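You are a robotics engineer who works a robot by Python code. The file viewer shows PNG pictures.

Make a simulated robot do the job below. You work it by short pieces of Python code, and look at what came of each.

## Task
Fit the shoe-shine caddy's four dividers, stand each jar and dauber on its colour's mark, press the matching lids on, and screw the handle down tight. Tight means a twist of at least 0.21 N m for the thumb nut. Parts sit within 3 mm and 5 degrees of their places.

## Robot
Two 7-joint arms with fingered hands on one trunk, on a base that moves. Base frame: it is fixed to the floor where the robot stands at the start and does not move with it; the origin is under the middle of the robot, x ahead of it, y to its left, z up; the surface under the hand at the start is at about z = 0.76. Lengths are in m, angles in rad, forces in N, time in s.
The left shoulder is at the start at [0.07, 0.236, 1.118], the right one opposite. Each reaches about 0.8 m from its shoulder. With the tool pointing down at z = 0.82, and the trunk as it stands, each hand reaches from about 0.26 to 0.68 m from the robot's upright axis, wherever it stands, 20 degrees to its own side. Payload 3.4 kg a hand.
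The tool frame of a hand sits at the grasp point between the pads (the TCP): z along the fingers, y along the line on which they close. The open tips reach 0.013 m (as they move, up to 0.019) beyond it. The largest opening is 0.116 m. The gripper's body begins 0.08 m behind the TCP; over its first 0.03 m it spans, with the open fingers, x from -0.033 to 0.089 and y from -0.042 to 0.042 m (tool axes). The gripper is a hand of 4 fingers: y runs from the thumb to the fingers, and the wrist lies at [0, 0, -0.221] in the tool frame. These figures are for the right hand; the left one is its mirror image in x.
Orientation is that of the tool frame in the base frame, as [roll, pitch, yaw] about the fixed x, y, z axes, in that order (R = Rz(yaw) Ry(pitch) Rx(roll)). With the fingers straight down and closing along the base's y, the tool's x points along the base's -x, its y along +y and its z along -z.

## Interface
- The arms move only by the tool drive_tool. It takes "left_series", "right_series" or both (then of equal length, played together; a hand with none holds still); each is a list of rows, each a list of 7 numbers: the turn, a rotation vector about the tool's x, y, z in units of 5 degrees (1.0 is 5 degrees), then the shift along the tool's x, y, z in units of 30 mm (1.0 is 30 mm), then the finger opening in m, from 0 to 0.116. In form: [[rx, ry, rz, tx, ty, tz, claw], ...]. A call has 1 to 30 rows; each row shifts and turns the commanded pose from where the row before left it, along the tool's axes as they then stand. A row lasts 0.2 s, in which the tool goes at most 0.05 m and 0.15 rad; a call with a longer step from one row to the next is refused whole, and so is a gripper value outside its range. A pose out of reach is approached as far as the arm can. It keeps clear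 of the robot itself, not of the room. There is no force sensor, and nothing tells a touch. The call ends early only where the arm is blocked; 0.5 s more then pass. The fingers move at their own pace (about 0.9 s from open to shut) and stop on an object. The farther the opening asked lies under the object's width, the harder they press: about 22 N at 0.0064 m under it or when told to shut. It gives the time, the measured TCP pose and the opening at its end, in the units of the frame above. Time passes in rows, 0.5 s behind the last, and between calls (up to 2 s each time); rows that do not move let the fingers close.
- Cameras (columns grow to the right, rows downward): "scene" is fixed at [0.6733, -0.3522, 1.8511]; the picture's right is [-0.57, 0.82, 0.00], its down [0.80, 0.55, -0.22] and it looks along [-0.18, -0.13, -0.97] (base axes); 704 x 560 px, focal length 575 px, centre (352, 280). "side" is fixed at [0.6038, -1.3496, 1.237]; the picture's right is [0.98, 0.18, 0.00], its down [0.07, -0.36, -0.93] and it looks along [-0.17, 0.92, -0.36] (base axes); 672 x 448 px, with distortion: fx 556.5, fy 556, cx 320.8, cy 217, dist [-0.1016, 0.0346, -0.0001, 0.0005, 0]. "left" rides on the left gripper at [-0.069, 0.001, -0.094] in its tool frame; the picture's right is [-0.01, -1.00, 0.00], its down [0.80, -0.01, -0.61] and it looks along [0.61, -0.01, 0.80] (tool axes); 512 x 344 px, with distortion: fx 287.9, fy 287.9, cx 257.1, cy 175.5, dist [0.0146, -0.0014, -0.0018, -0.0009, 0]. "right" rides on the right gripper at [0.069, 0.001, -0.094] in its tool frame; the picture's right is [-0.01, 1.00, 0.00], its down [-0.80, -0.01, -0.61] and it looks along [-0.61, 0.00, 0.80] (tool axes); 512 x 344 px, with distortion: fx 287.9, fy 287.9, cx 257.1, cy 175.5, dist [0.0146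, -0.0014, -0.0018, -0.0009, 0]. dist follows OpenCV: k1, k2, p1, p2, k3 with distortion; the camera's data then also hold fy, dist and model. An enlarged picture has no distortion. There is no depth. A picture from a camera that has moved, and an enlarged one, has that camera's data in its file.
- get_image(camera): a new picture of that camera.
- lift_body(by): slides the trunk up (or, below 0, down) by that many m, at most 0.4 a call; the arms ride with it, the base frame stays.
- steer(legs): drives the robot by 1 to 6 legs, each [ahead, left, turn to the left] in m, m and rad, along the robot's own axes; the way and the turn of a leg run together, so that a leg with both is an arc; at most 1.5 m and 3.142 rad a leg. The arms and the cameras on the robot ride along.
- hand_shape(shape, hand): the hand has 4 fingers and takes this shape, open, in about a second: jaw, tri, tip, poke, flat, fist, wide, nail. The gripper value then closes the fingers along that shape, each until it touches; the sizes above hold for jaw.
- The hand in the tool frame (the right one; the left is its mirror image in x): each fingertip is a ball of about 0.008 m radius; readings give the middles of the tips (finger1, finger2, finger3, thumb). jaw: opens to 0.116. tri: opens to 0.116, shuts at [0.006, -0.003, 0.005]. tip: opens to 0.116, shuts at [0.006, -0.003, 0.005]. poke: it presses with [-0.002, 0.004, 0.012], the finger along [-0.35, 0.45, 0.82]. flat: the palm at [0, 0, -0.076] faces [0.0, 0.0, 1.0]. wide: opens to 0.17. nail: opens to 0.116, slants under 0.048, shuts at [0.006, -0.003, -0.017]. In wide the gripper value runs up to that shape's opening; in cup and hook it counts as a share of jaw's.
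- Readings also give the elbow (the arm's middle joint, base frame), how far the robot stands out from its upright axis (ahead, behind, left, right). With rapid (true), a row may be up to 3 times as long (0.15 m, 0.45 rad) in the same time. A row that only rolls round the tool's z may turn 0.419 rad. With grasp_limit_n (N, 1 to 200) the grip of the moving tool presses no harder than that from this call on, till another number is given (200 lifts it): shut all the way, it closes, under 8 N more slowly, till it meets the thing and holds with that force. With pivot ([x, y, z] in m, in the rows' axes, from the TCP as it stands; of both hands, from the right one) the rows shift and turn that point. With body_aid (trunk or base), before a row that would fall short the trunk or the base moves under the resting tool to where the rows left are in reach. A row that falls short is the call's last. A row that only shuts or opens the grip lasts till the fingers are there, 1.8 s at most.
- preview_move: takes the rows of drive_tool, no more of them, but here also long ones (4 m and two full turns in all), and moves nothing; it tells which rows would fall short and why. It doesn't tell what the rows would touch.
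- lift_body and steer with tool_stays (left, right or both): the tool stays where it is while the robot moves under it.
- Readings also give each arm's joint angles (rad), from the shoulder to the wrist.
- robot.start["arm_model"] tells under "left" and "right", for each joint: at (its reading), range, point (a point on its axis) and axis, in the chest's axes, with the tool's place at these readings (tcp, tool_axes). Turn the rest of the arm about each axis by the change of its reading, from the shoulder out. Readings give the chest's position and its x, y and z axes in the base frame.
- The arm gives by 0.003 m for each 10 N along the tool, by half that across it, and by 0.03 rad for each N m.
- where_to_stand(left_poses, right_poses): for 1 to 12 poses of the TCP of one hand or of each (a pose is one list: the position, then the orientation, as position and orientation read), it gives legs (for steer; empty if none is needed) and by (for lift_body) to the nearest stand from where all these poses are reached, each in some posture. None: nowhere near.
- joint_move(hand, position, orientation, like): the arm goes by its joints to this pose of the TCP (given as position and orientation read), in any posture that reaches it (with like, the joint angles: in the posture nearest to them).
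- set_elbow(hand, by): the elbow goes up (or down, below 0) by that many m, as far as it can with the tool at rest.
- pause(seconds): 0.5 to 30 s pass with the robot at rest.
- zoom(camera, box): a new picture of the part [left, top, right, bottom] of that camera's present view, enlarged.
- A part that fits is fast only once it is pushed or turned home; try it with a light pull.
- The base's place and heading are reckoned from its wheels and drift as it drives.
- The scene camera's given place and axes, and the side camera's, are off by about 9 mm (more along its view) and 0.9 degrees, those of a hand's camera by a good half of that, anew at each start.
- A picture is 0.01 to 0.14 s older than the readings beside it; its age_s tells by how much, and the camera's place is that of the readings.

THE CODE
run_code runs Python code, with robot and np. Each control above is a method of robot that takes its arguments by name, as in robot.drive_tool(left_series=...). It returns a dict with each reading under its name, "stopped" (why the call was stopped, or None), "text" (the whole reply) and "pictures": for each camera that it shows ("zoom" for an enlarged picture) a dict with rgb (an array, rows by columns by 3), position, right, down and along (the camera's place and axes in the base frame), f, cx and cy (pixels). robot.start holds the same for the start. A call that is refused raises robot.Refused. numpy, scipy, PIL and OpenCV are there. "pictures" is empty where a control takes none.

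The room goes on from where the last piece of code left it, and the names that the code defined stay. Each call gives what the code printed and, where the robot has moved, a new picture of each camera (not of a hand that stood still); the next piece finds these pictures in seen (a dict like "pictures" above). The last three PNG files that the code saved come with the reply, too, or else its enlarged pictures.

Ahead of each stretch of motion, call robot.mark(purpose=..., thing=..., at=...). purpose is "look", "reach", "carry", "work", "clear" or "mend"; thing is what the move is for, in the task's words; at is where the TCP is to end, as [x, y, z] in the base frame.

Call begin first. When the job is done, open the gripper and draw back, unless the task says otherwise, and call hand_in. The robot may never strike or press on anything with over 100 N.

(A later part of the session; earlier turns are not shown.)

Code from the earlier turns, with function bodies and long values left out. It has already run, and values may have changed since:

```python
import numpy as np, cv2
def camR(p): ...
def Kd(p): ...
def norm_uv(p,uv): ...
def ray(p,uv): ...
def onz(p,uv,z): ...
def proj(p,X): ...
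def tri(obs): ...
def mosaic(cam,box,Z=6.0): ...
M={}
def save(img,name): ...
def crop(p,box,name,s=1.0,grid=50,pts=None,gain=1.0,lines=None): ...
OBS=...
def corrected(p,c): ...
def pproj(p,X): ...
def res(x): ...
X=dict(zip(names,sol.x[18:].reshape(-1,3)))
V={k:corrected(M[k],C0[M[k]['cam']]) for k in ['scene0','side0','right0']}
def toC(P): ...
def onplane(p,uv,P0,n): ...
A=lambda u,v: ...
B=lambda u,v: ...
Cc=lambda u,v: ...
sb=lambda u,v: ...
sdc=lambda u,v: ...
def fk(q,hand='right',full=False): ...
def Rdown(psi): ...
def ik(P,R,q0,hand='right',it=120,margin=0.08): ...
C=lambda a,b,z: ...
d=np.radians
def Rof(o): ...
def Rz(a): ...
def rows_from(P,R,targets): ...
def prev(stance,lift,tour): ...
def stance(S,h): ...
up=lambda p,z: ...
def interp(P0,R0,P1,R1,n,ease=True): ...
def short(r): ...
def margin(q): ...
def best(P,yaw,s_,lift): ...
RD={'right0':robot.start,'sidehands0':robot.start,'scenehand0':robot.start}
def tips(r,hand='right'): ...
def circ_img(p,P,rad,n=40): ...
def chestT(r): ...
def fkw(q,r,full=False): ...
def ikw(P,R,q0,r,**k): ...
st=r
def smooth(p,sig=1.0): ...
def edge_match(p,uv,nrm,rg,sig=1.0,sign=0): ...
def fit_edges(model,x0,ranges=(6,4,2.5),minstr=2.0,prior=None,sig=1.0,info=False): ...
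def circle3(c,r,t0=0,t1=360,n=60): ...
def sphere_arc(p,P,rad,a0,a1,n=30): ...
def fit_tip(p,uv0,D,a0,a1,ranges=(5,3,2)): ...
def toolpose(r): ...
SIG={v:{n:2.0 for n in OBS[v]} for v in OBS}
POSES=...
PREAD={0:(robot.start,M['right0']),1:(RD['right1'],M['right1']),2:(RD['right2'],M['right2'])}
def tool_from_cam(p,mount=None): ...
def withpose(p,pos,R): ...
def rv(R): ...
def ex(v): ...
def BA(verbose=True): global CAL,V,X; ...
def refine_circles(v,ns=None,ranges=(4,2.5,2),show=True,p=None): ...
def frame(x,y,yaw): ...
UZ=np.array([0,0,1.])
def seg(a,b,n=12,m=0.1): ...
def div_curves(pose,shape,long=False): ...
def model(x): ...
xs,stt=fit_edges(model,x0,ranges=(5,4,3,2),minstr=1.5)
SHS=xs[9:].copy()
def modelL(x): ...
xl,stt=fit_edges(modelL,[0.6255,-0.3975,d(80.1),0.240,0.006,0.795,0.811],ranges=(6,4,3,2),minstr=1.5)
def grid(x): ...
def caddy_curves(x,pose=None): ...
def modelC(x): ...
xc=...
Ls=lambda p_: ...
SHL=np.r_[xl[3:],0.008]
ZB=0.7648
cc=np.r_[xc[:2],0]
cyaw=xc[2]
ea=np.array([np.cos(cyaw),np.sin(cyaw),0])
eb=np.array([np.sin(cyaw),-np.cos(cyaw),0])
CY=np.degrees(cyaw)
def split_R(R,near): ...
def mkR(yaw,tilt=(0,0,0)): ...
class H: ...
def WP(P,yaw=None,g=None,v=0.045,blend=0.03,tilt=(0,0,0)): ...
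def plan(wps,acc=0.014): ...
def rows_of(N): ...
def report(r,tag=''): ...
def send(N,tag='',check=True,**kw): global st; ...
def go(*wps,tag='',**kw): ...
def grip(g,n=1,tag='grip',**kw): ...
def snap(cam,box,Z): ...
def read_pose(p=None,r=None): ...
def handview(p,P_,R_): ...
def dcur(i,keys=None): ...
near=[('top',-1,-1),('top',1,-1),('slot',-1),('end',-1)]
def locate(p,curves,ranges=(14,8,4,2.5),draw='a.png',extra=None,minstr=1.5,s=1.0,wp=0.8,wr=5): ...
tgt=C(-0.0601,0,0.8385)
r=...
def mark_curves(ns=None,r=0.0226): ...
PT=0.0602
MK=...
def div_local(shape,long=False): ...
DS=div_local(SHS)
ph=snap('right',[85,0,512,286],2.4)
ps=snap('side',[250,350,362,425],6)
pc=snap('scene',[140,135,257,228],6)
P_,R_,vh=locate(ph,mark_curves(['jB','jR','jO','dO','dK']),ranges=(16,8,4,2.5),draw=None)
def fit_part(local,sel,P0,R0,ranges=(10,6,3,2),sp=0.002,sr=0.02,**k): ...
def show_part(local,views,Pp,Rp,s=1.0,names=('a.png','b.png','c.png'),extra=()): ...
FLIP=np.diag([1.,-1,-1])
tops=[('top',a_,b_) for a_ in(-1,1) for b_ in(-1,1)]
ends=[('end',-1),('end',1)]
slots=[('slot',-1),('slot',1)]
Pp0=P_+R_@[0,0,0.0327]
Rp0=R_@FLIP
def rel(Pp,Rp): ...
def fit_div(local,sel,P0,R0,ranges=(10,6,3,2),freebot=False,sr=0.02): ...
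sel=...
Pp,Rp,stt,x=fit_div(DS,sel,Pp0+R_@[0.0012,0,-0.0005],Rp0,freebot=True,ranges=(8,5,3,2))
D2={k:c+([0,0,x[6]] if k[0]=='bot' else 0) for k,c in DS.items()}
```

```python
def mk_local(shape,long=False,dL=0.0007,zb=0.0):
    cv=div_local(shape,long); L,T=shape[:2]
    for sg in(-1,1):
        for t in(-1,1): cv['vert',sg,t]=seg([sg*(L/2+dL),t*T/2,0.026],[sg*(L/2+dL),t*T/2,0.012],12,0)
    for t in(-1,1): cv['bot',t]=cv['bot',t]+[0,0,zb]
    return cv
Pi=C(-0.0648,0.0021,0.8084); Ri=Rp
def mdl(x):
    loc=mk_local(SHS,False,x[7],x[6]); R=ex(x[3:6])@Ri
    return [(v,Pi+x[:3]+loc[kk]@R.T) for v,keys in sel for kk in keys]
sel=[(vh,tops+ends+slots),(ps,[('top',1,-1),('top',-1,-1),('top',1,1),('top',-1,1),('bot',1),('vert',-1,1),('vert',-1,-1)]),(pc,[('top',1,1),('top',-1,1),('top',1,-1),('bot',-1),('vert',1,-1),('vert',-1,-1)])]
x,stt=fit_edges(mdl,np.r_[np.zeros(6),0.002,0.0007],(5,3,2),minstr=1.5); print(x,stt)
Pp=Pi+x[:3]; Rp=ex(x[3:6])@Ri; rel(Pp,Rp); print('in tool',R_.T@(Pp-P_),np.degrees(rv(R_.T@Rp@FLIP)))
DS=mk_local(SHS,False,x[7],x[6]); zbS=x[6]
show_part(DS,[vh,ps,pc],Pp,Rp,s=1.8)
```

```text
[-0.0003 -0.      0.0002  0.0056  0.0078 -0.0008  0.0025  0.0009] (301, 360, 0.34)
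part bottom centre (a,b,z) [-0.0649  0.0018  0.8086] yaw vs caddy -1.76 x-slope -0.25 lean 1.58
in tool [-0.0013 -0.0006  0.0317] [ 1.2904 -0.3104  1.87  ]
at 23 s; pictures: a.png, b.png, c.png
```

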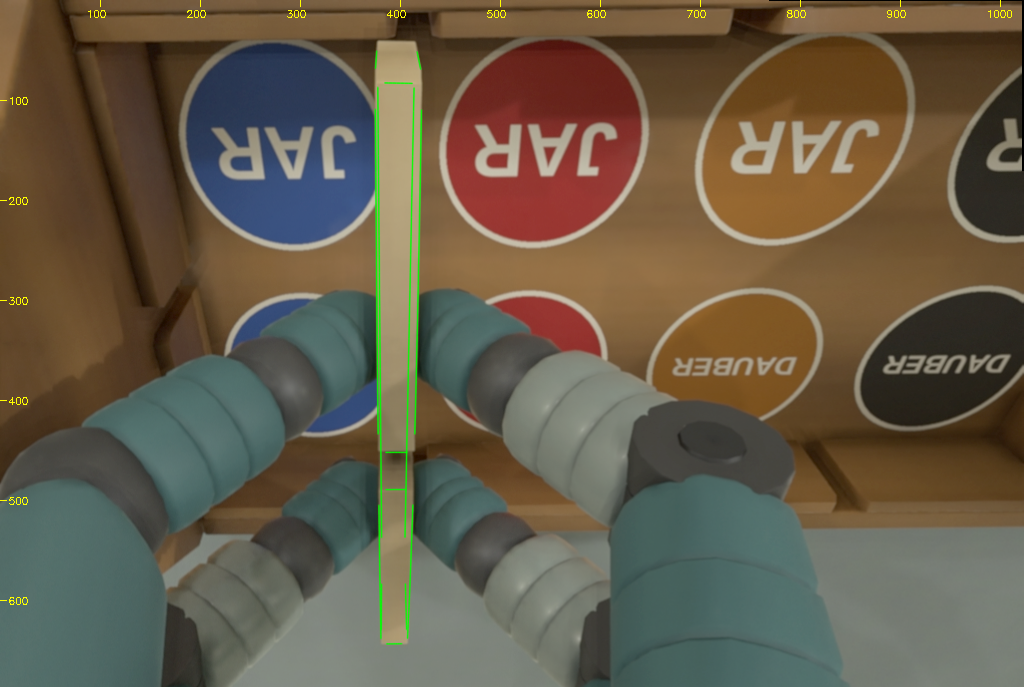

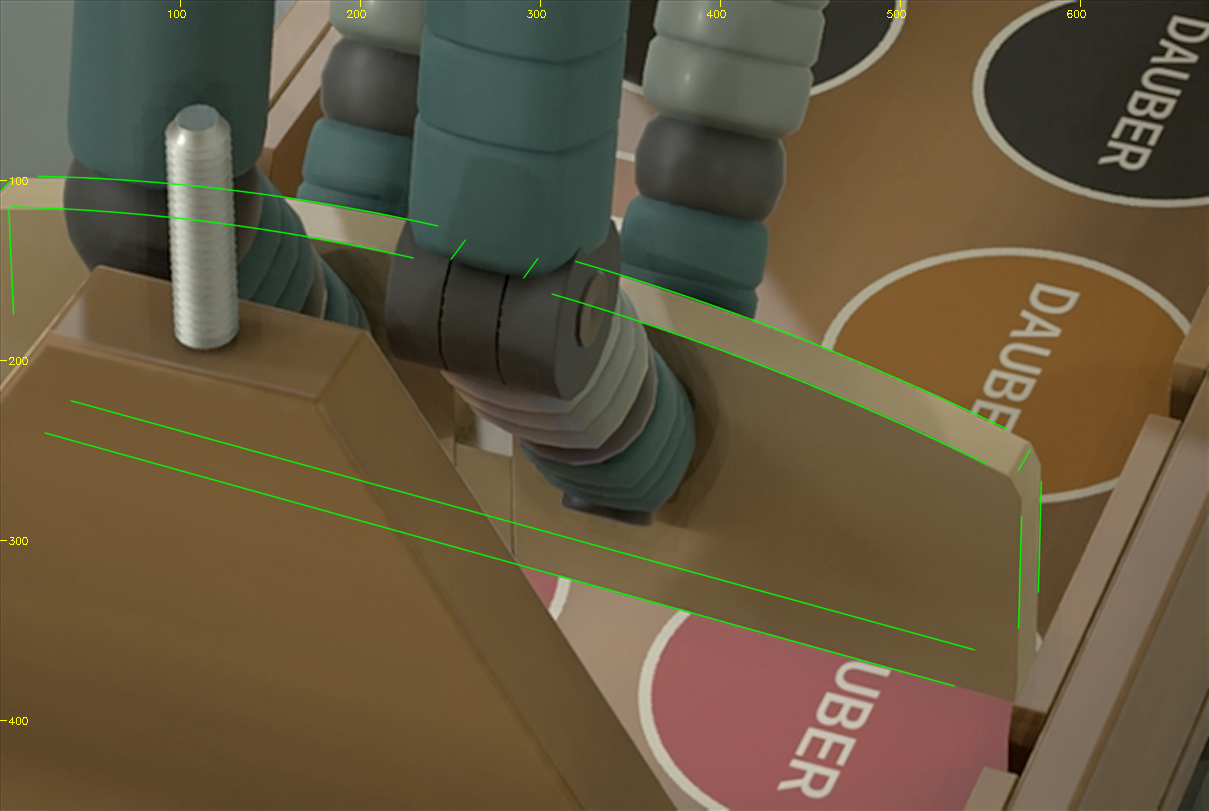

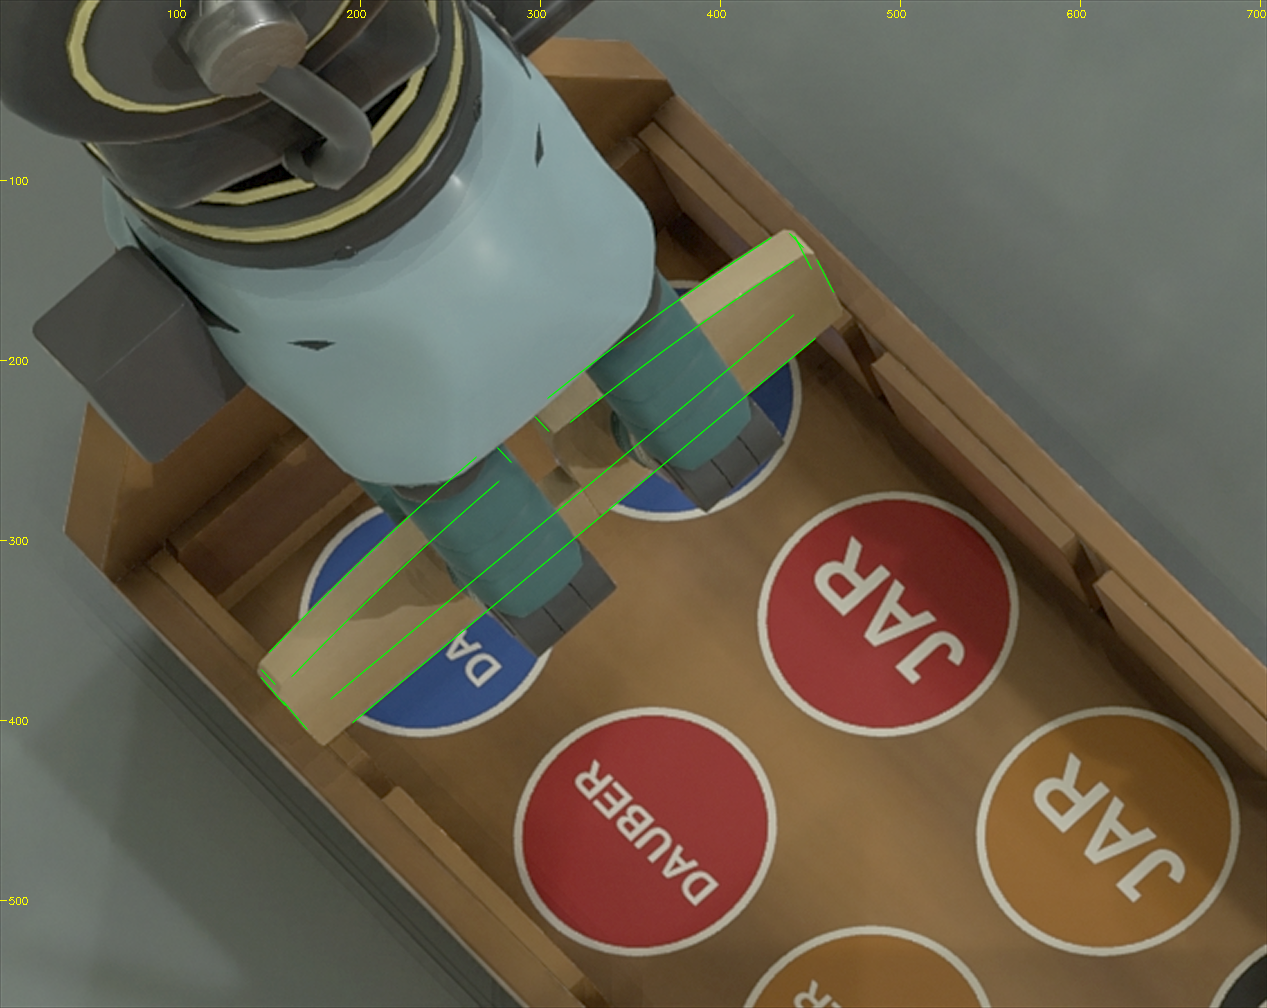

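```python
def sync(P_,R_=None):
    H.P=P_.copy()
def aligned(Pp,Rp,Pt,Rt,**k):
    """tool waypoint that takes the held part from (Pp,Rp) to (Pt,Rt)"""
    dR=Rt@Rp.T; Pn=Pt+dR@(H.P-Pp); y,t=split_R(dR@mkR(H.yaw,H.tilt),H.yaw); return WP(Pn,y,tilt=t,**k)
sync(P_)
RtS=Rz(d(CY+90))
w=aligned(Pp,Rp,C(-0.0601,0,0.8005),RtS,v=0.01); print(w)
go(w,tag='align d1')
inP,inR=R_.T@(Pp-P_),R_.T@Rp
selS=lambda vh,ps,pc:[(vh,tops+ends+slots),(ps,[('top',1,-1),('top',-1,-1),('top',1,1),('top',-1,1),('bot',1),('vert',-1,1),('vert',-1,-1)]),(pc,[('top',1,1),('top',-1,1),('top',1,-1),('bot',-1),('vert',1,-1),('vert',-1,-1)])]
def measure_short(sbox,cbox,marks,draw=True,rg=(6,4,3,2)):
    global P_,R_,Pp,Rp,inP,inR,vh,ps,pc
    ph=snap('right',[85,0,512,286],2.4); ps=snap('side',sbox,6); pc=snap('scene',cbox,6)
    P_,R_,vh=locate(ph,mark_curves(marks),ranges=(16,8,4,2.5),draw=None)
    Pp,Rp,stt,x=fit_div(DS,selS(vh,ps,pc),P_+R_@inP,R_@inR,ranges=rg); print(stt,x); rel(Pp,Rp)
    inP,inR=R_.T@(Pp-P_),R_.T@Rp; print('in tool',inP,np.degrees(rv(inR@FLIP)))
    if draw: show_part(DS,[vh,ps,pc],Pp,Rp,s=1.5)
measure_short([245,355,357,430],[140,135,257,228],['jB','jR','jO','dO','dK'])
```

```text
{'P': array([ 0.4813, -0.8524,  0.8323]), 'yaw': np.float64(171.52207572728983), 'g': None, 'v': 0.01, 'blend': 0.03, 'tilt': array([ 0.0279, -0.0005,  0.    ])}
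align d1 t=24.2 stopped None read-cmd mm [-0.   1.7 -0.1] dyaw 0.02 tilt [1.43 0.02] w 0.0008 q [1.499, 2.028, -1.747, 1.447, -1.484, 1.346, 1.332]
locate (275, 300, 0.22) vs read mm [-0.4 -1.2 -1.3] deg [ 0. -0.  0.] | true-cmd mm [-0.3  0.3 -1. ] dyaw 0.02 tilt [1.39 0.  ]
(298, 360, 0.35) [-0.     -0.0001  0.0001  0.0007 -0.003   0.0011  0.    ]
part bottom centre (a,b,z) [-0.0599 -0.0003  0.7996] yaw vs caddy -0.03 x-slope -0.24 lean -0.15
in tool [-0.0013 -0.0007  0.0317] [ 1.2218 -0.4704  1.8037]
at 24 s; pictures: scene, right, side, a.png, b.png, c.png
```

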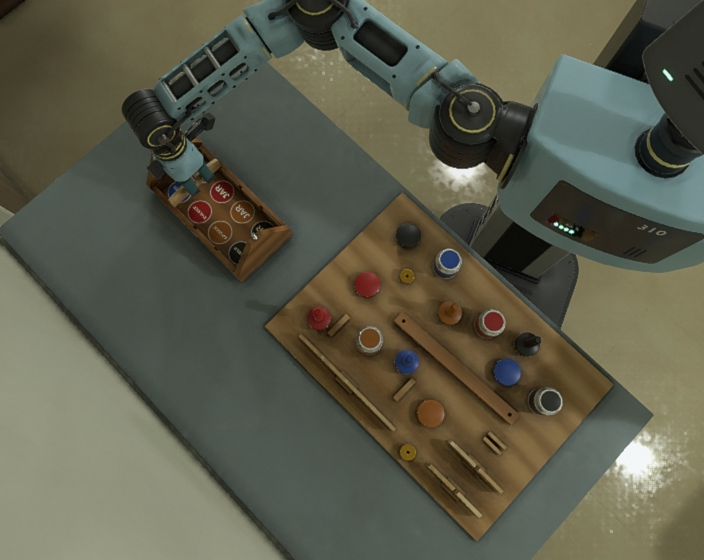

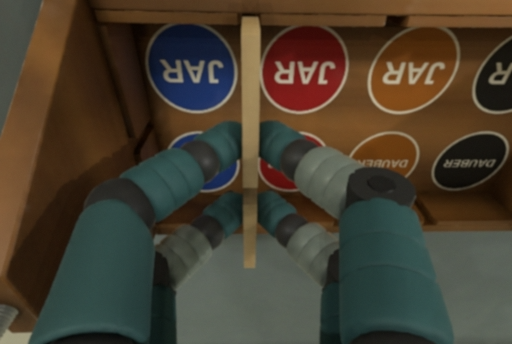

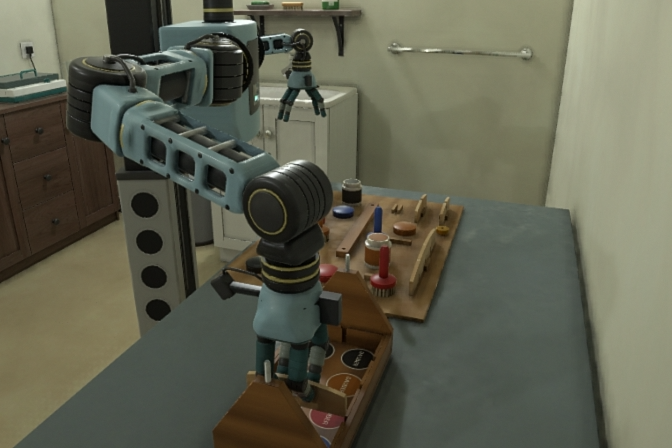

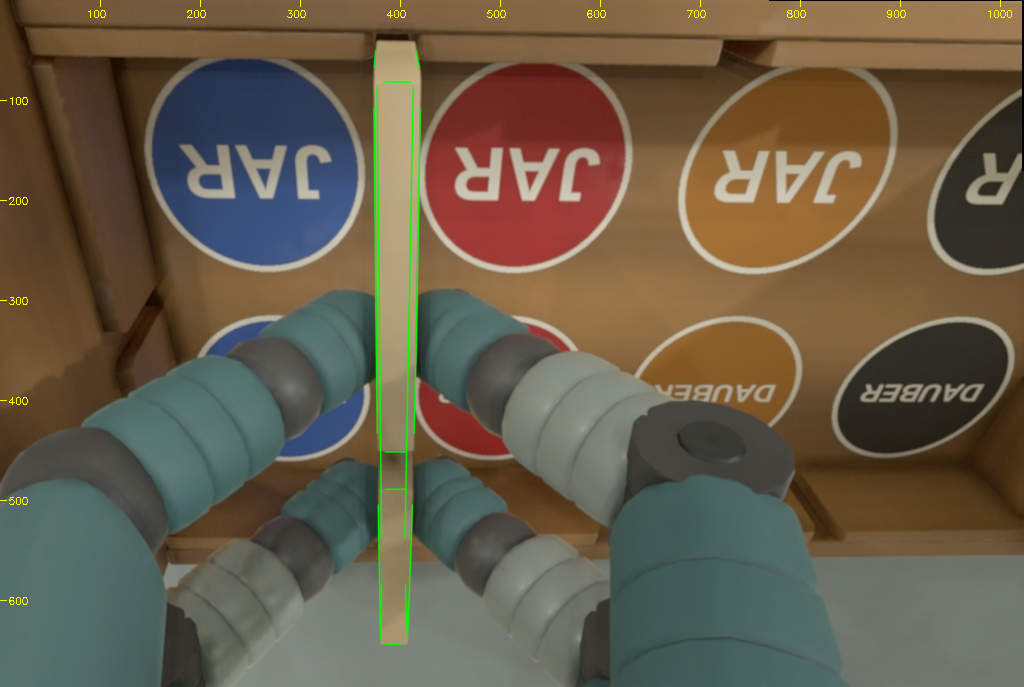

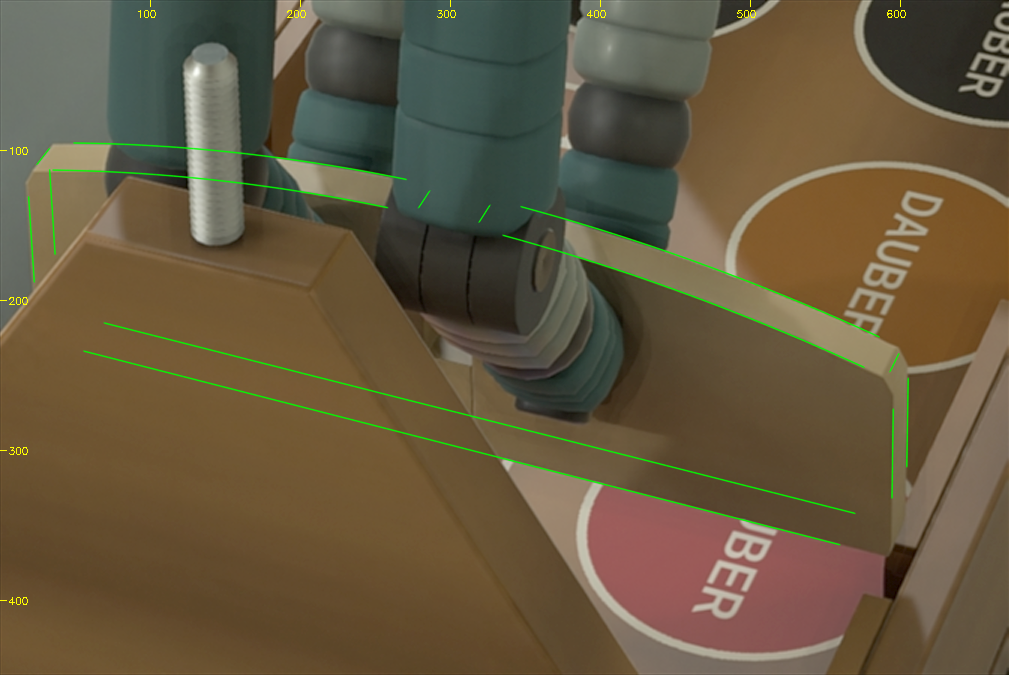

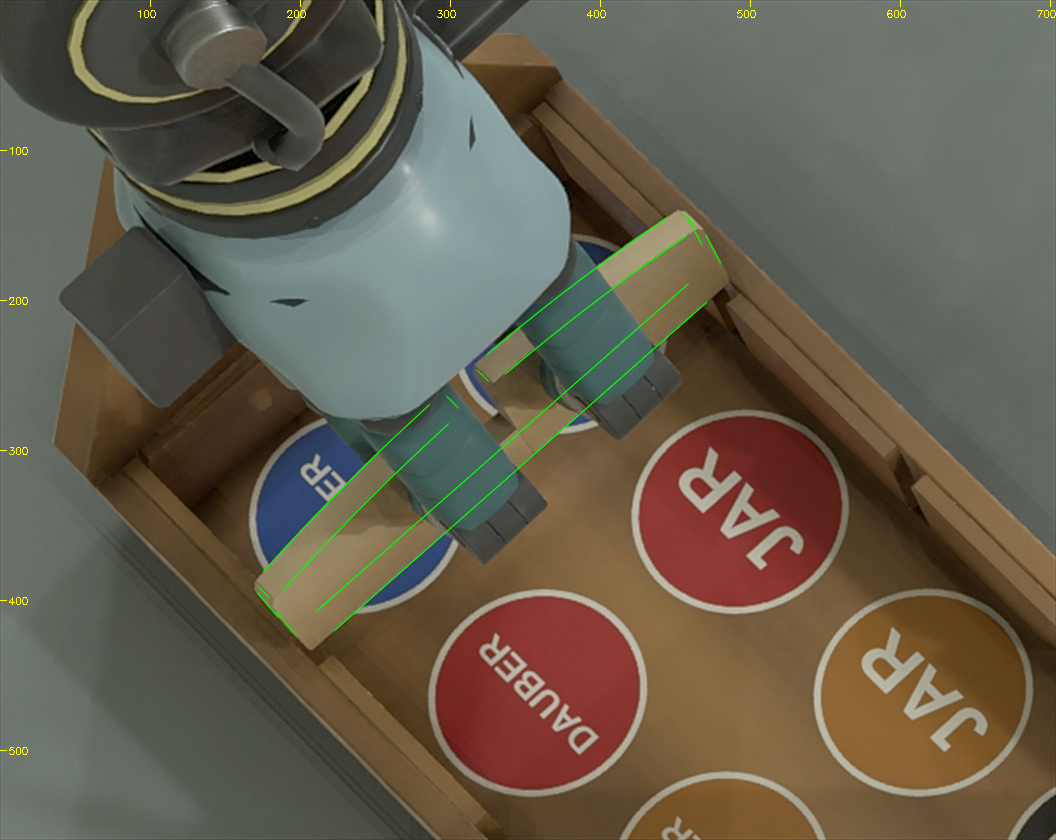

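```python
sync(P_)
go(aligned(Pp,Rp,C(-0.0601,0,0.7655),RtS,v=0.007),tag='insert d1')
measure_short([245,365,357,440],[145,140,262,233],['jB','jR','jO','dO','dK'],rg=(10,6,3,2))
```

```text
insert d1 t=25.6 stopped None read-cmd mm [0.3 1.3 1.8] dyaw -0.18 tilt [1.27 0.5 ] w 0.0008 q [1.485, 1.986, -1.845, 1.41, -1.457, 1.244, 1.326]
locate (214, 300, 0.21) vs read mm [ 0.1 -0.7 -0.7] deg [ 0.   -0.01  0.02] | true-cmd mm [-0.4  0.4  1.6] dyaw -0.11 tilt [1.19 0.47]
(230, 360, 0.33) [-0.0004  0.0001  0.0004  0.0016 -0.0008  0.0003 -0.    ]
part bottom centre (a,b,z) [-0.0598 -0.0011  0.7675] yaw vs caddy -0.11 x-slope 0.16 lean 0.03
in tool [-0.0009 -0.0006  0.0313] [ 1.1232 -0.4974  1.7873]
at 26 s; pictures: scene, right, side, a.png, b.png, c.png
```

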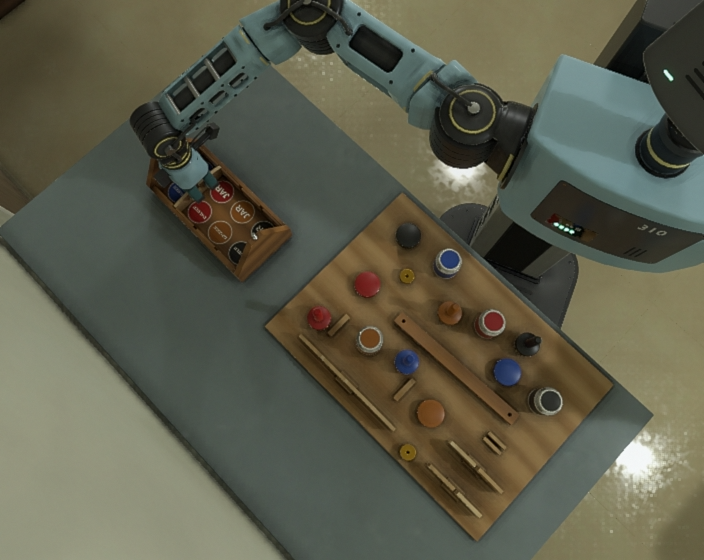

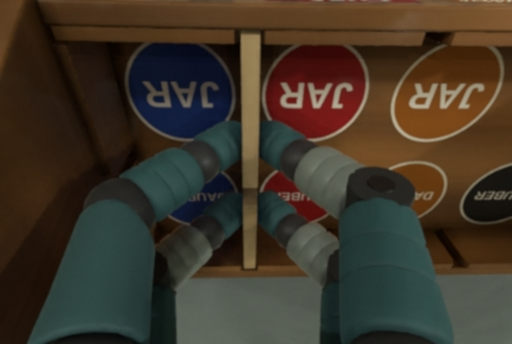

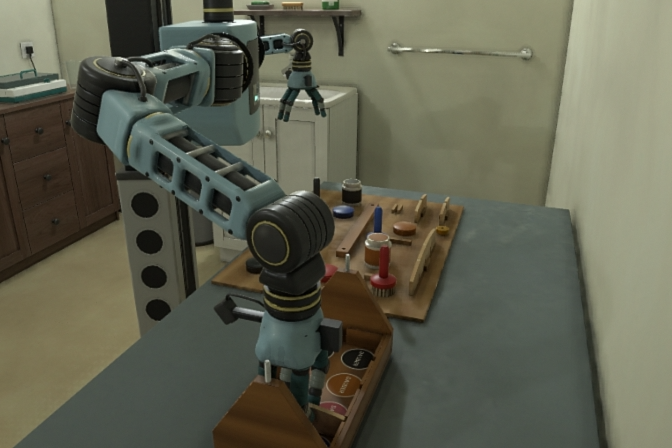

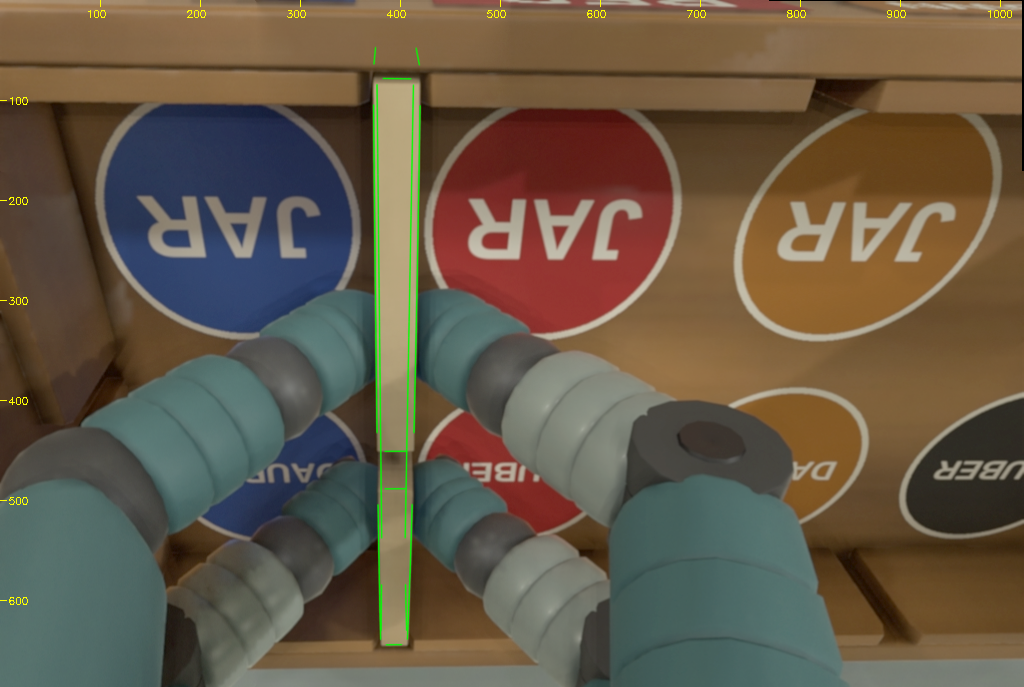

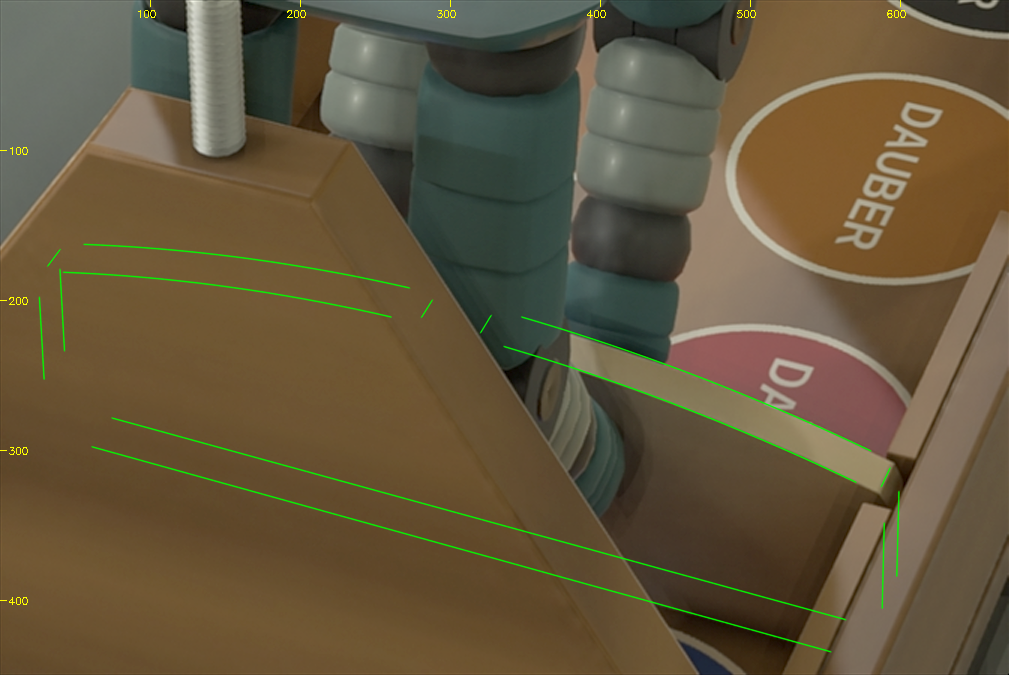

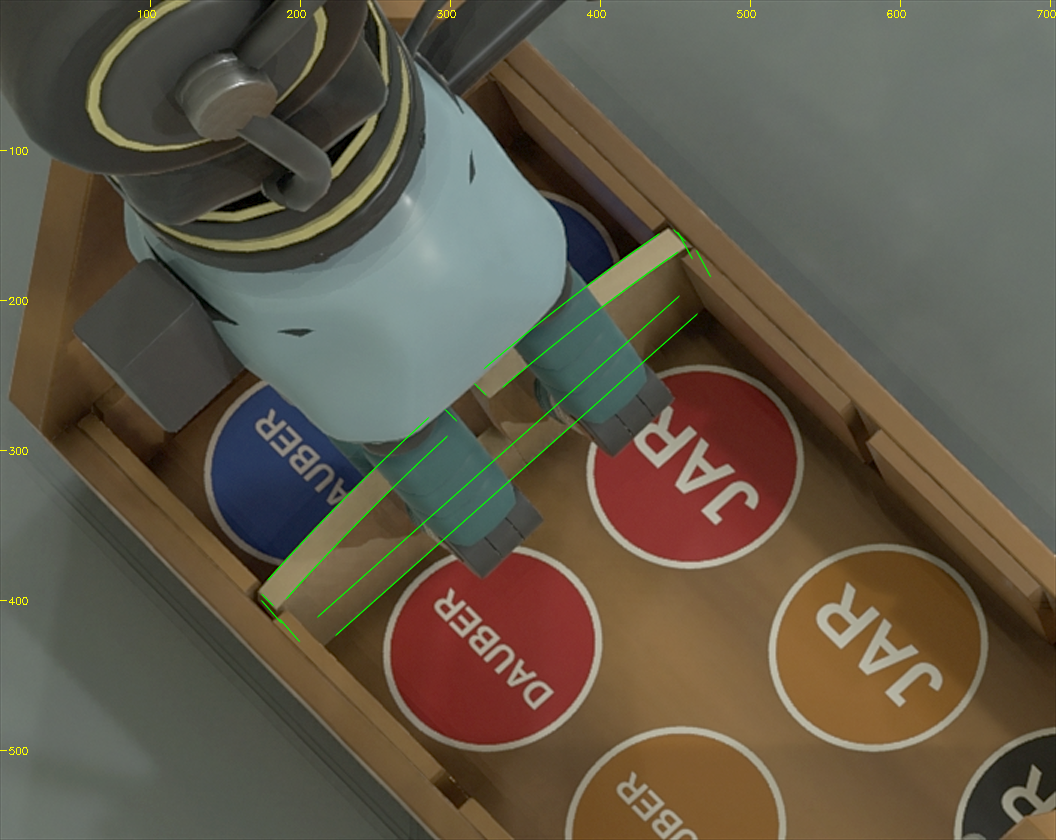

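```python
robot.mark(purpose='work',thing='first short divider: press home, light pull',at=[float(v) for v in H.P])
Pseat=H.P+[0,0,0.002]
go(WP(H.P-[0,0,0.003],v=0.004),tag='press')
go(WP(Pseat+[0,0,0.002],v=0.004),tag='pull')
measure_short([245,365,357,440],[145,140,262,233],['jB','jR','jO','dO','dK'],draw=False)
```

```text
press t=26.6 stopped None read-cmd mm [0.3 1.7 4.5] dyaw -0.17 tilt [-0.2   0.03] w 0.0011 q [1.475, 1.998, -1.84, 1.443, -1.485, 1.223, 1.354]
pull t=27.4 stopped None read-cmd mm [0.4 1.  0.3] dyaw -0.17 tilt [-0.2   0.03] w 0.001 q [1.471, 2.004, -1.827, 1.449, -1.485, 1.232, 1.354]
locate (214, 300, 0.21) vs read mm [-0.6 -0.4 -1.3] deg [-0.   -0.    0.02] | true-cmd mm [-0.4  0.6  0.1] dyaw -0.07 tilt [-0.23  0.06]
(239, 360, 0.33) [ 0.0002 -0.     -0.0001  0.0073  0.0005  0.0016  0.    ]
part bottom centre (a,b,z) [-0.0603 -0.0005  0.7699] yaw vs caddy 0.02 x-slope -0.4 lean 0.94
in tool [-0.0011 -0.0006  0.0314] [ 0.7131 -0.4007  1.6966]
at 27 s; pictures: scene, side, 227_zoom.png, 228_zoom.png, 229_zoom.png
```

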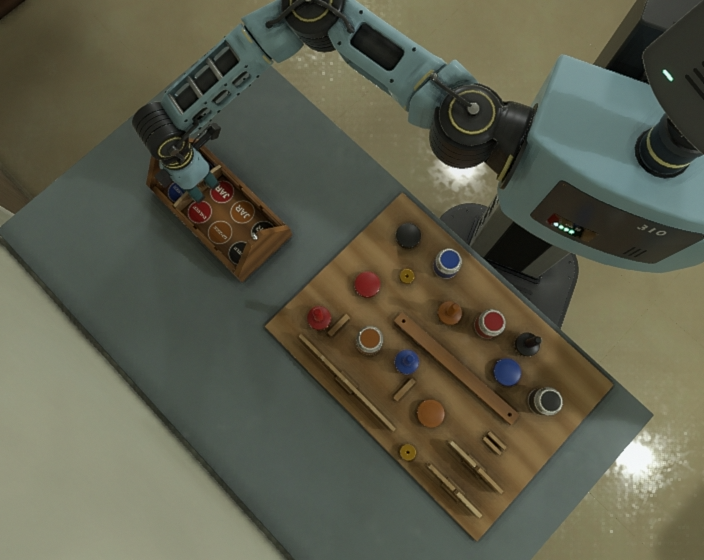

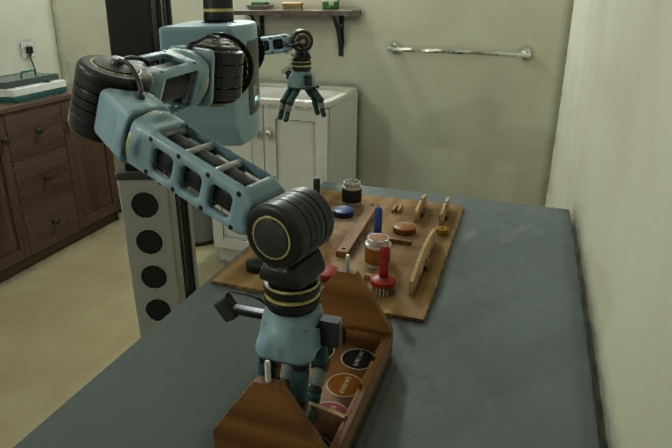

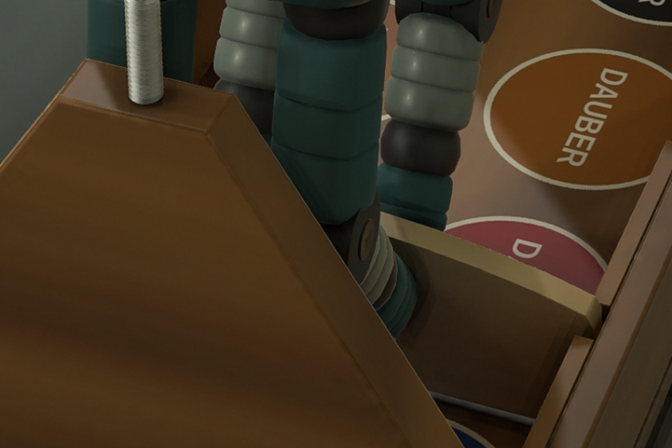

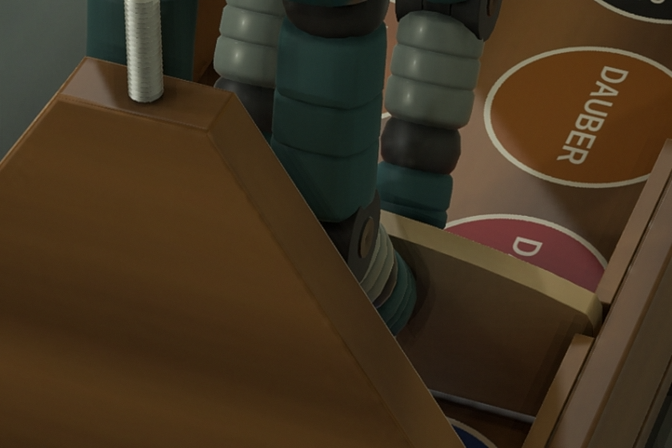

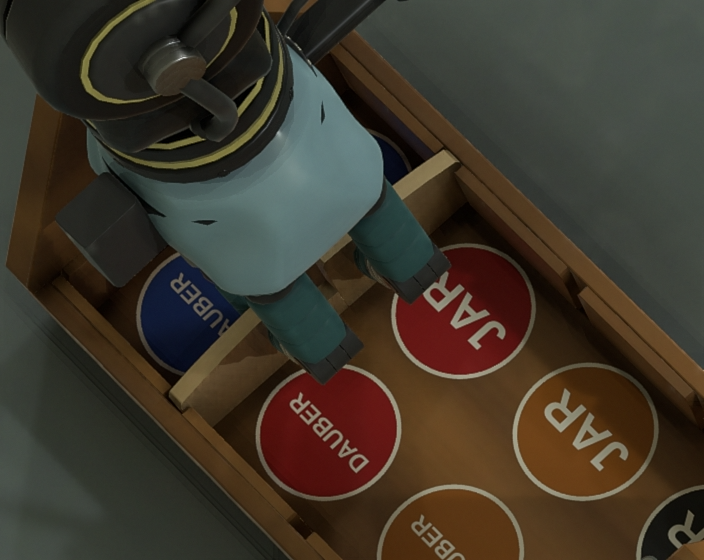

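```python
def WP(P,yaw=None,g=None,v=0.045,blend=0.03,tilt=None): return dict(P=np.array(P,float),yaw=yaw,g=g,v=v,blend=blend,tilt=None if tilt is None else np.array(tilt,float))
_plan=plan
def plan(wps,acc=0.014):
    t=H.tilt; W=[]
    for w in wps:
        w=dict(w); t=t if w['tilt'] is None else w['tilt']; w['tilt']=t; W.append(w)
    return _plan(W,acc)
Z3=(0,0,0)
go(WP(Pseat-[0,0,0.002],v=0.004),tag='seat')
robot.mark(purpose='clear',thing='first short divider',at=[float(H.P[0]),float(H.P[1]),0.97])
grip(0.018,tag='open')
print([k for k in M if k.startswith('right_')])
for k,(name,ns) in enumerate([('right_3',['h2']),('right_6',['mjB','mjR','mjO','mdO','mdK']),('right_9',['mjB','mjR','mjO','mdO','mdK'])]):
    p=M[name]; P0,R0=read_pose(p,RD[name]); 
    cur=mark_curves(['jB','jR','jO','dO','dK']) if k else dcur(0)+[circle3(X['h2'],0.0036)]
    _st=st; st=RD[name]; _,_,v=locate(p,cur,ranges=(16,8,4,2.5),draw=None); st=_st
    OBS[name]={}; SIG[name]={}; refine_circles(name,ns,p=v); POSES[name]=3+k; PREAD[3+k]=(RD[name],p)
    for n in SIG[name]: SIG[name][n]=1.0
BA()
for n in sorted(X): print(n,X[n],end=' | ')
```

```text
seat t=28.1 stopped None read-cmd mm [0.  0.7 3.2] dyaw -0.17 tilt [-0.2   0.03] w 0.0011 q [1.47, 2.002, -1.834, 1.447, -1.484, 1.222, 1.354]
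open t=29.2 stopped None read-cmd mm [-0.7  1.7  1.2] dyaw -0.06 tilt [-0.09  0.01] w 0.0181 q [1.47, 2.002, -1.838, 1.449, -1.484, 1.218, 1.354]
['right_3', 'right_4', 'right_6', 'right_9', 'right_12', 'right_15']
locate (171, 172, 0.69) vs read mm [ 1.1  1.7 -0.3] deg [-0.  0. -0.] | true-cmd mm [ 80.4 736.9  34.8] dyaw 88.47 tilt [-0.42  0.02]
right_3 h2 [0.5 1.1] 0.0039 (30, 30, 0.2) True
locate (269, 300, 0.22) vs read mm [-1.  -1.2 -0.7] deg [ 0.   -0.   -0.01] | true-cmd mm [ 0.9 -4.2 43.1] dyaw -1.67 tilt [-0.27  0.14]
right_6 mjB [-0.   0.1] 0.0226 (73, 80, 0.05) True
right_6 mjR [ 0.3 -0. ] 0.0226 (80, 80, 0.05) True
right_6 mjO [0.4 0. ] 0.0226 (80, 80, 0.07) True
right_6 mdO [ 0.5 -0. ] 0.0225 (61, 80, 0.06) True
right_6 mdK [ 0.  -0.2] 0.0224 (64, 80, 0.1) True
locate (275, 300, 0.22) vs read mm [-0.4 -1.2 -1.3] deg [ 0. -0.  0.] | true-cmd mm [-0.4  0.2 34.1] dyaw -0.00 tilt [1.39 0.  ]
right_9 mjB [ 0. -0.] 0.0226 (80, 80, 0.05) True
right_9 mjR [ 0.3 -0.1] 0.0226 (80, 80, 0.04) True
right_9 mjO [0.5 0. ] 0.0226 (80, 80, 0.06) True
right_9 mdO [0.5 0.1] 0.0225 (46, 80, 0.06) True
right_9 mdK [ 0.3 -0.2] 0.0224 (80, 80, 0.11) True
rms 0.46921159432694054
read0 [-1.1 -0.1  0.4 -0.  -0.4  0.7]
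camread0 [ 1.1  0.1 -0.4  0.2  0.8 -0.7]
read1 [ 0.3  0.2  2.3 -0.2 -0.3 -0.2]
camread1 [ 1.2 -0.  -0.7 -0.1 -0.6  0.4]
read2 [-0.6 -0.4 -0.4 -0.6  0.5 -0.4]
camread2 [-1.3  0.3 -0.  -0.2  0.3 -0. ]
read3 [ 1.2  0.1 -0.3 -0.2 -0.2 -0.1]
camread3 [-0.4  0.9  0.5  0.2  0.2  0.1]
read4 [-1.5 -0.5  0.7 -0.3  0.4 -0.7]
camread4 [ 0.8 -0.  -0.6  0.3 -0.4  0.7]
read5 [ 0.3 -0.5 -0.  -0.6 -0.2 -0. ]
camread5 [-0.1 -0.1 -0.9  0.4  0.2  0. ]
pri [ 0.2 -0.7  0.5  0.2 -0.2 -0.2 -0.2 -0.   0.3 -0.3  0.3  0.1  2.1  0.6 -0.7  0.9  0.5  0.9 -0.1  0.2  0.1]
Cs [ 0.0025 -0.0081  0.0054  0.0034 -0.0034 -0.0034] Cd [-0.002  -0.0001  0.0036 -0.0046  0.0038  0.0019] 
Cm [ 0.0086  0.0022 -0.0027  0.0051  0.0032  0.0053] +- [0.0002 0.0002 0.0002 0.0012 0.0012 0.0011] S [-0.0013  0.0035  0.0008]
bc1 [ 0.2542 -0.5201  0.7665] | bc2 [ 0.6275 -0.5843  0.7665] | bc3 [ 0.7187 -0.0545  0.7665] | dB [ 0.5322 -0.3283  0.8532] | dK [ 0.3783 -0.1632  0.8532] | dO [ 0.4105 -0.3125  0.8532] | dR [ 0.5575 -0.5073  0.8533] | h1 [ 0.4713 -0.3751  0.7812] | h2 [ 0.5041 -0.1233  0.7813] | jB [ 0.335  -0.3675  0.8243] | jK [ 0.4501 -0.0859  0.8243] | jO [ 0.5392 -0.4062  0.8242] | jR [ 0.3873 -0.2408  0.8243] | mdB [ 0.5071 -0.8865  0.7712] | mdK [ 0.5389 -0.7093  0.7712] | mdO [ 0.5283 -0.7684  0.7712] | mdR [ 0.5177 -0.8275  0.7712] | mjB [ 0.448  -0.8759  0.7712] | mjK [ 0.4798 -0.6987  0.7712] | mjO [ 0.4692 -0.7578  0.7712] | mjR [ 0.4586 -0.8168  0.7712] | nut1 [ 0.395  -0.4176  0.7813] | nut2 [ 0.6635 -0.2377  0.7813] | sF [ 0.471  -0.917   0.9085] | sN [ 0.5158 -0.6668  0.9085] |
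at 29 s; pictures: scene, right, side
```

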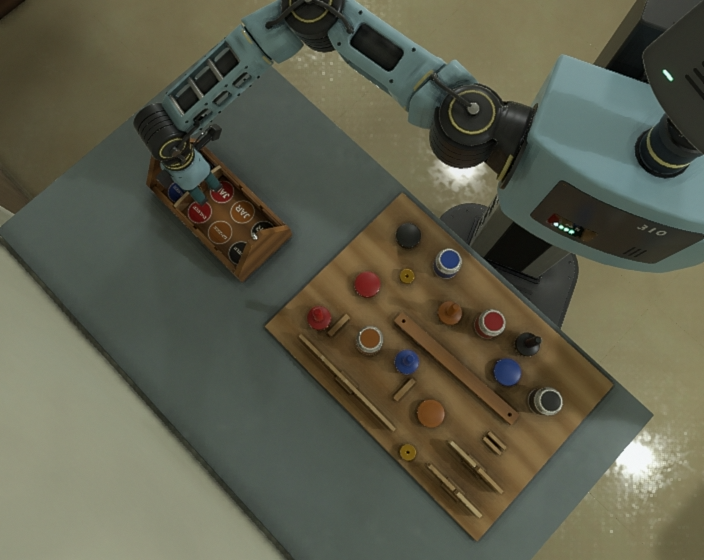

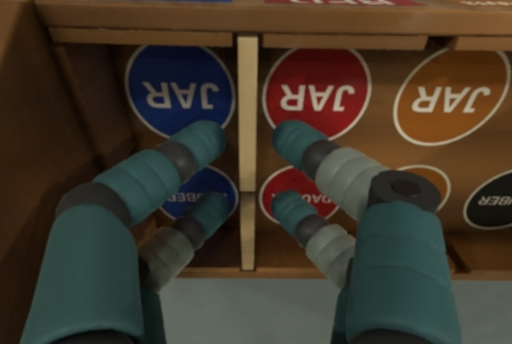

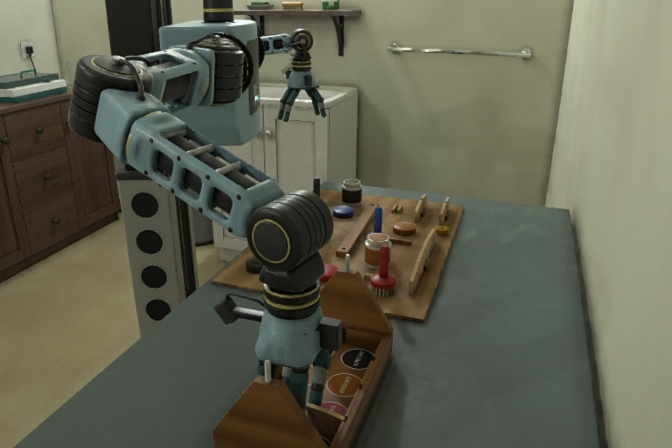

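```python
s0,d0=V['scene0'],V['side0']
def xf(p,dz=0.0017):  # old frame -> new frame, rough
    return np.r_[0.4932+(p[0]-0.4932)*0.9962,-0.7927+(p[1]+0.7933)*0.9958,p[2]]
xs,stt=fit_edges(model,np.r_[xf(xs[0:3]),xf(xs[3:6]),xf(xs[6:9]),0.119,0.006,xs[11]+0.0016,xs[12]+0.0016,0.0084],ranges=(4,3,2),minstr=1.5); print(xs,stt,np.degrees(xs[2:9:3]))
xl,stt=fit_edges(modelL,np.r_[xf(xl[:3]),0.2407,0.006,xl[5]+0.0016,xl[6]+0.0016],ranges=(4,3,2),minstr=1.5); print(xl,stt,np.degrees(xl[2]))
xc,stt=fit_edges(modelC,np.r_[0.4934,-0.7926,xc[2],0.0571,0.0608,0.068,0.799,0.1215,0.1325,0.885,0.0093,0.06],ranges=(4,3,2),minstr=1.5); print(xc,stt,np.degrees(xc[2]))
DIV=[xs[0:3],xs[3:6],xs[6:9]]; SHS=xs[9:].copy(); DIVL=xl[:3].copy(); SHL=np.r_[xl[3:],0.008]
ZM=X['mjO'][2]; ZF=ZM-0.0003; ZBOARD=X['bc1'][2]; ZW=xc[6]; ZG=xc[9]; PT=0.06
ZB=SHS[2]-0.028   # true bottom of the dividers in their stands
MK={'jB':(-1.5*PT,-PT/2),'jR':(-.5*PT,-PT/2),'jO':(.5*PT,-PT/2),'jK':(1.5*PT,-PT/2),'dB':(-1.5*PT,PT/2),'dR':(-.5*PT,PT/2),'dO':(.5*PT,PT/2),'dK':(1.5*PT,PT/2)}
def mark_curves(ns=None,r=0.02252): return [circle3(C(a_,b_,ZM),r,n=60) for n,(a_,b_) in MK.items() if ns is None or n in ns]
def set_caddy(x):
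    global cc,cyaw,ea,eb,CY,RtS
    cc=np.r_[x[:2],0]; cyaw=x[2]; ea=np.array([np.cos(cyaw),np.sin(cyaw),0]); eb=np.array([np.sin(cyaw),-np.cos(cyaw),0]); CY=np.degrees(cyaw); RtS=Rz(d(CY+90))
set_caddy(xc); CAD0=xc[:3].copy()
def mk_local(shape,long=False,dL=0.0009):
    cv=div_local(shape,long); L,T=shape[:2]
    for sg in(-1,1):
        for t in(-1,1): cv['vert',sg,t]=seg([sg*(L/2+dL),t*T/2,0.024],[sg*(L/2+dL),t*T/2,0.008],12,0)
    return cv
DS=mk_local(SHS); DL=mk_local(SHL,True,0.0)
def check_caddy(pc,ns,update=True):
    def mdl(x):
        o,es,et=frame(*x); return [(pc,circle3(o+es*MK[n][0]-et*MK[n][1]+UZ*ZM,0.02252,n=60)) for n in ns]
    x,stt=fit_edges(mdl,np.r_[cc[:2],cyaw],(4,3,2)); print('caddy moved mm',np.round((x[:2]-CAD0[:2])*1000,2),'deg %.2f'%np.degrees(x[2]-CAD0[2]),stt)
    if update: set_caddy(x)
pc=snap('scene',[145,160,262,253],6); check_caddy(pc,['jR','jO','dR','dO'])
ph=snap('right',[85,0,512,286],2.4); P_,R_,vh=locate(ph,mark_curves(['jB','jR','jO']),ranges=(16,8,4,2.5),draw=None); sync(P_); print(ZB,ZF,ZW)
def to_div(i,bias=(0,0,0)):
    o=DIV[i]; yw=np.degrees(o[2])+181.2; Pg=np.r_[o[:2],0.833]-np.array(bias)
    return go(WP(up(H.P,0.972),g=0.022,tilt=Z3,blend=0.05),WP([0.58,-0.55,0.968],205,0.026,blend=0.15),WP(up(Pg,0.90),yw,0.03,blend=0.06),WP(Pg,v=0.025),tag='pre d%d'%(i+1))
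go(WP(up(H.P,0.83),v=0.02),tag='x') if False else None
robot.mark(purpose='reach',thing='second short divider',at=[float(DIV[1][0]),float(DIV[1][1]),0.799])
to_div(1,(0,0.001,-0.002))
p=snap('right',[85,0,426,229],3)
P_,R_,v=locate(p,dcur(1)+dcur(2,near))
```

```text
[ 0.5617 -0.1183  1.3983  0.6159 -0.1277  1.3994  0.6701 -0.1371  1.399   0.1188  0.0061  0.7964  0.8043  0.0084] (1004, 1032, 0.2) [80.1192 80.1787 80.1567]
[ 0.6248 -0.3984  1.3989  0.2409  0.0061  0.7963  0.8125] (489, 552, 0.14) 80.15134599762662
[ 0.4935 -0.7925  1.3932  0.0571  0.0608  0.0682  0.799   0.1215  0.1326  0.8849  0.0093  0.0599] (731, 750, 0.34) 79.82254528784475
caddy moved mm [-0.07 -0.09] deg -0.01 (227, 240, 0.08)
locate (141, 180, 0.13) vs read mm [0.1 0.5 0.3] deg [-0.   -0.    0.01] | true-cmd mm [-0.2  1.9  1.2] dyaw -0.02 tilt [-0.18 -0.  ]
0.7684269573813745 0.7708741082479712 0.7989874375548074
pre d2 t=35.6 stopped None read-cmd mm [ 0.8  0.8 -2.5] dyaw 0.07 tilt [-0.24  0.3 ] w 0.0285 q [1.375, 0.215, -1.515, 1.374, -1.758, 1.548, 1.517]
locate (168, 168, 0.24) vs read mm [-0.6 -0.3  0.3] deg [-0. -0. -0.] | true-cmd mm [-0.2  0.2 -2.5] dyaw 0.01 tilt [-0.23  0.21]
at 36 s; pictures: scene, right, side, a.png
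```

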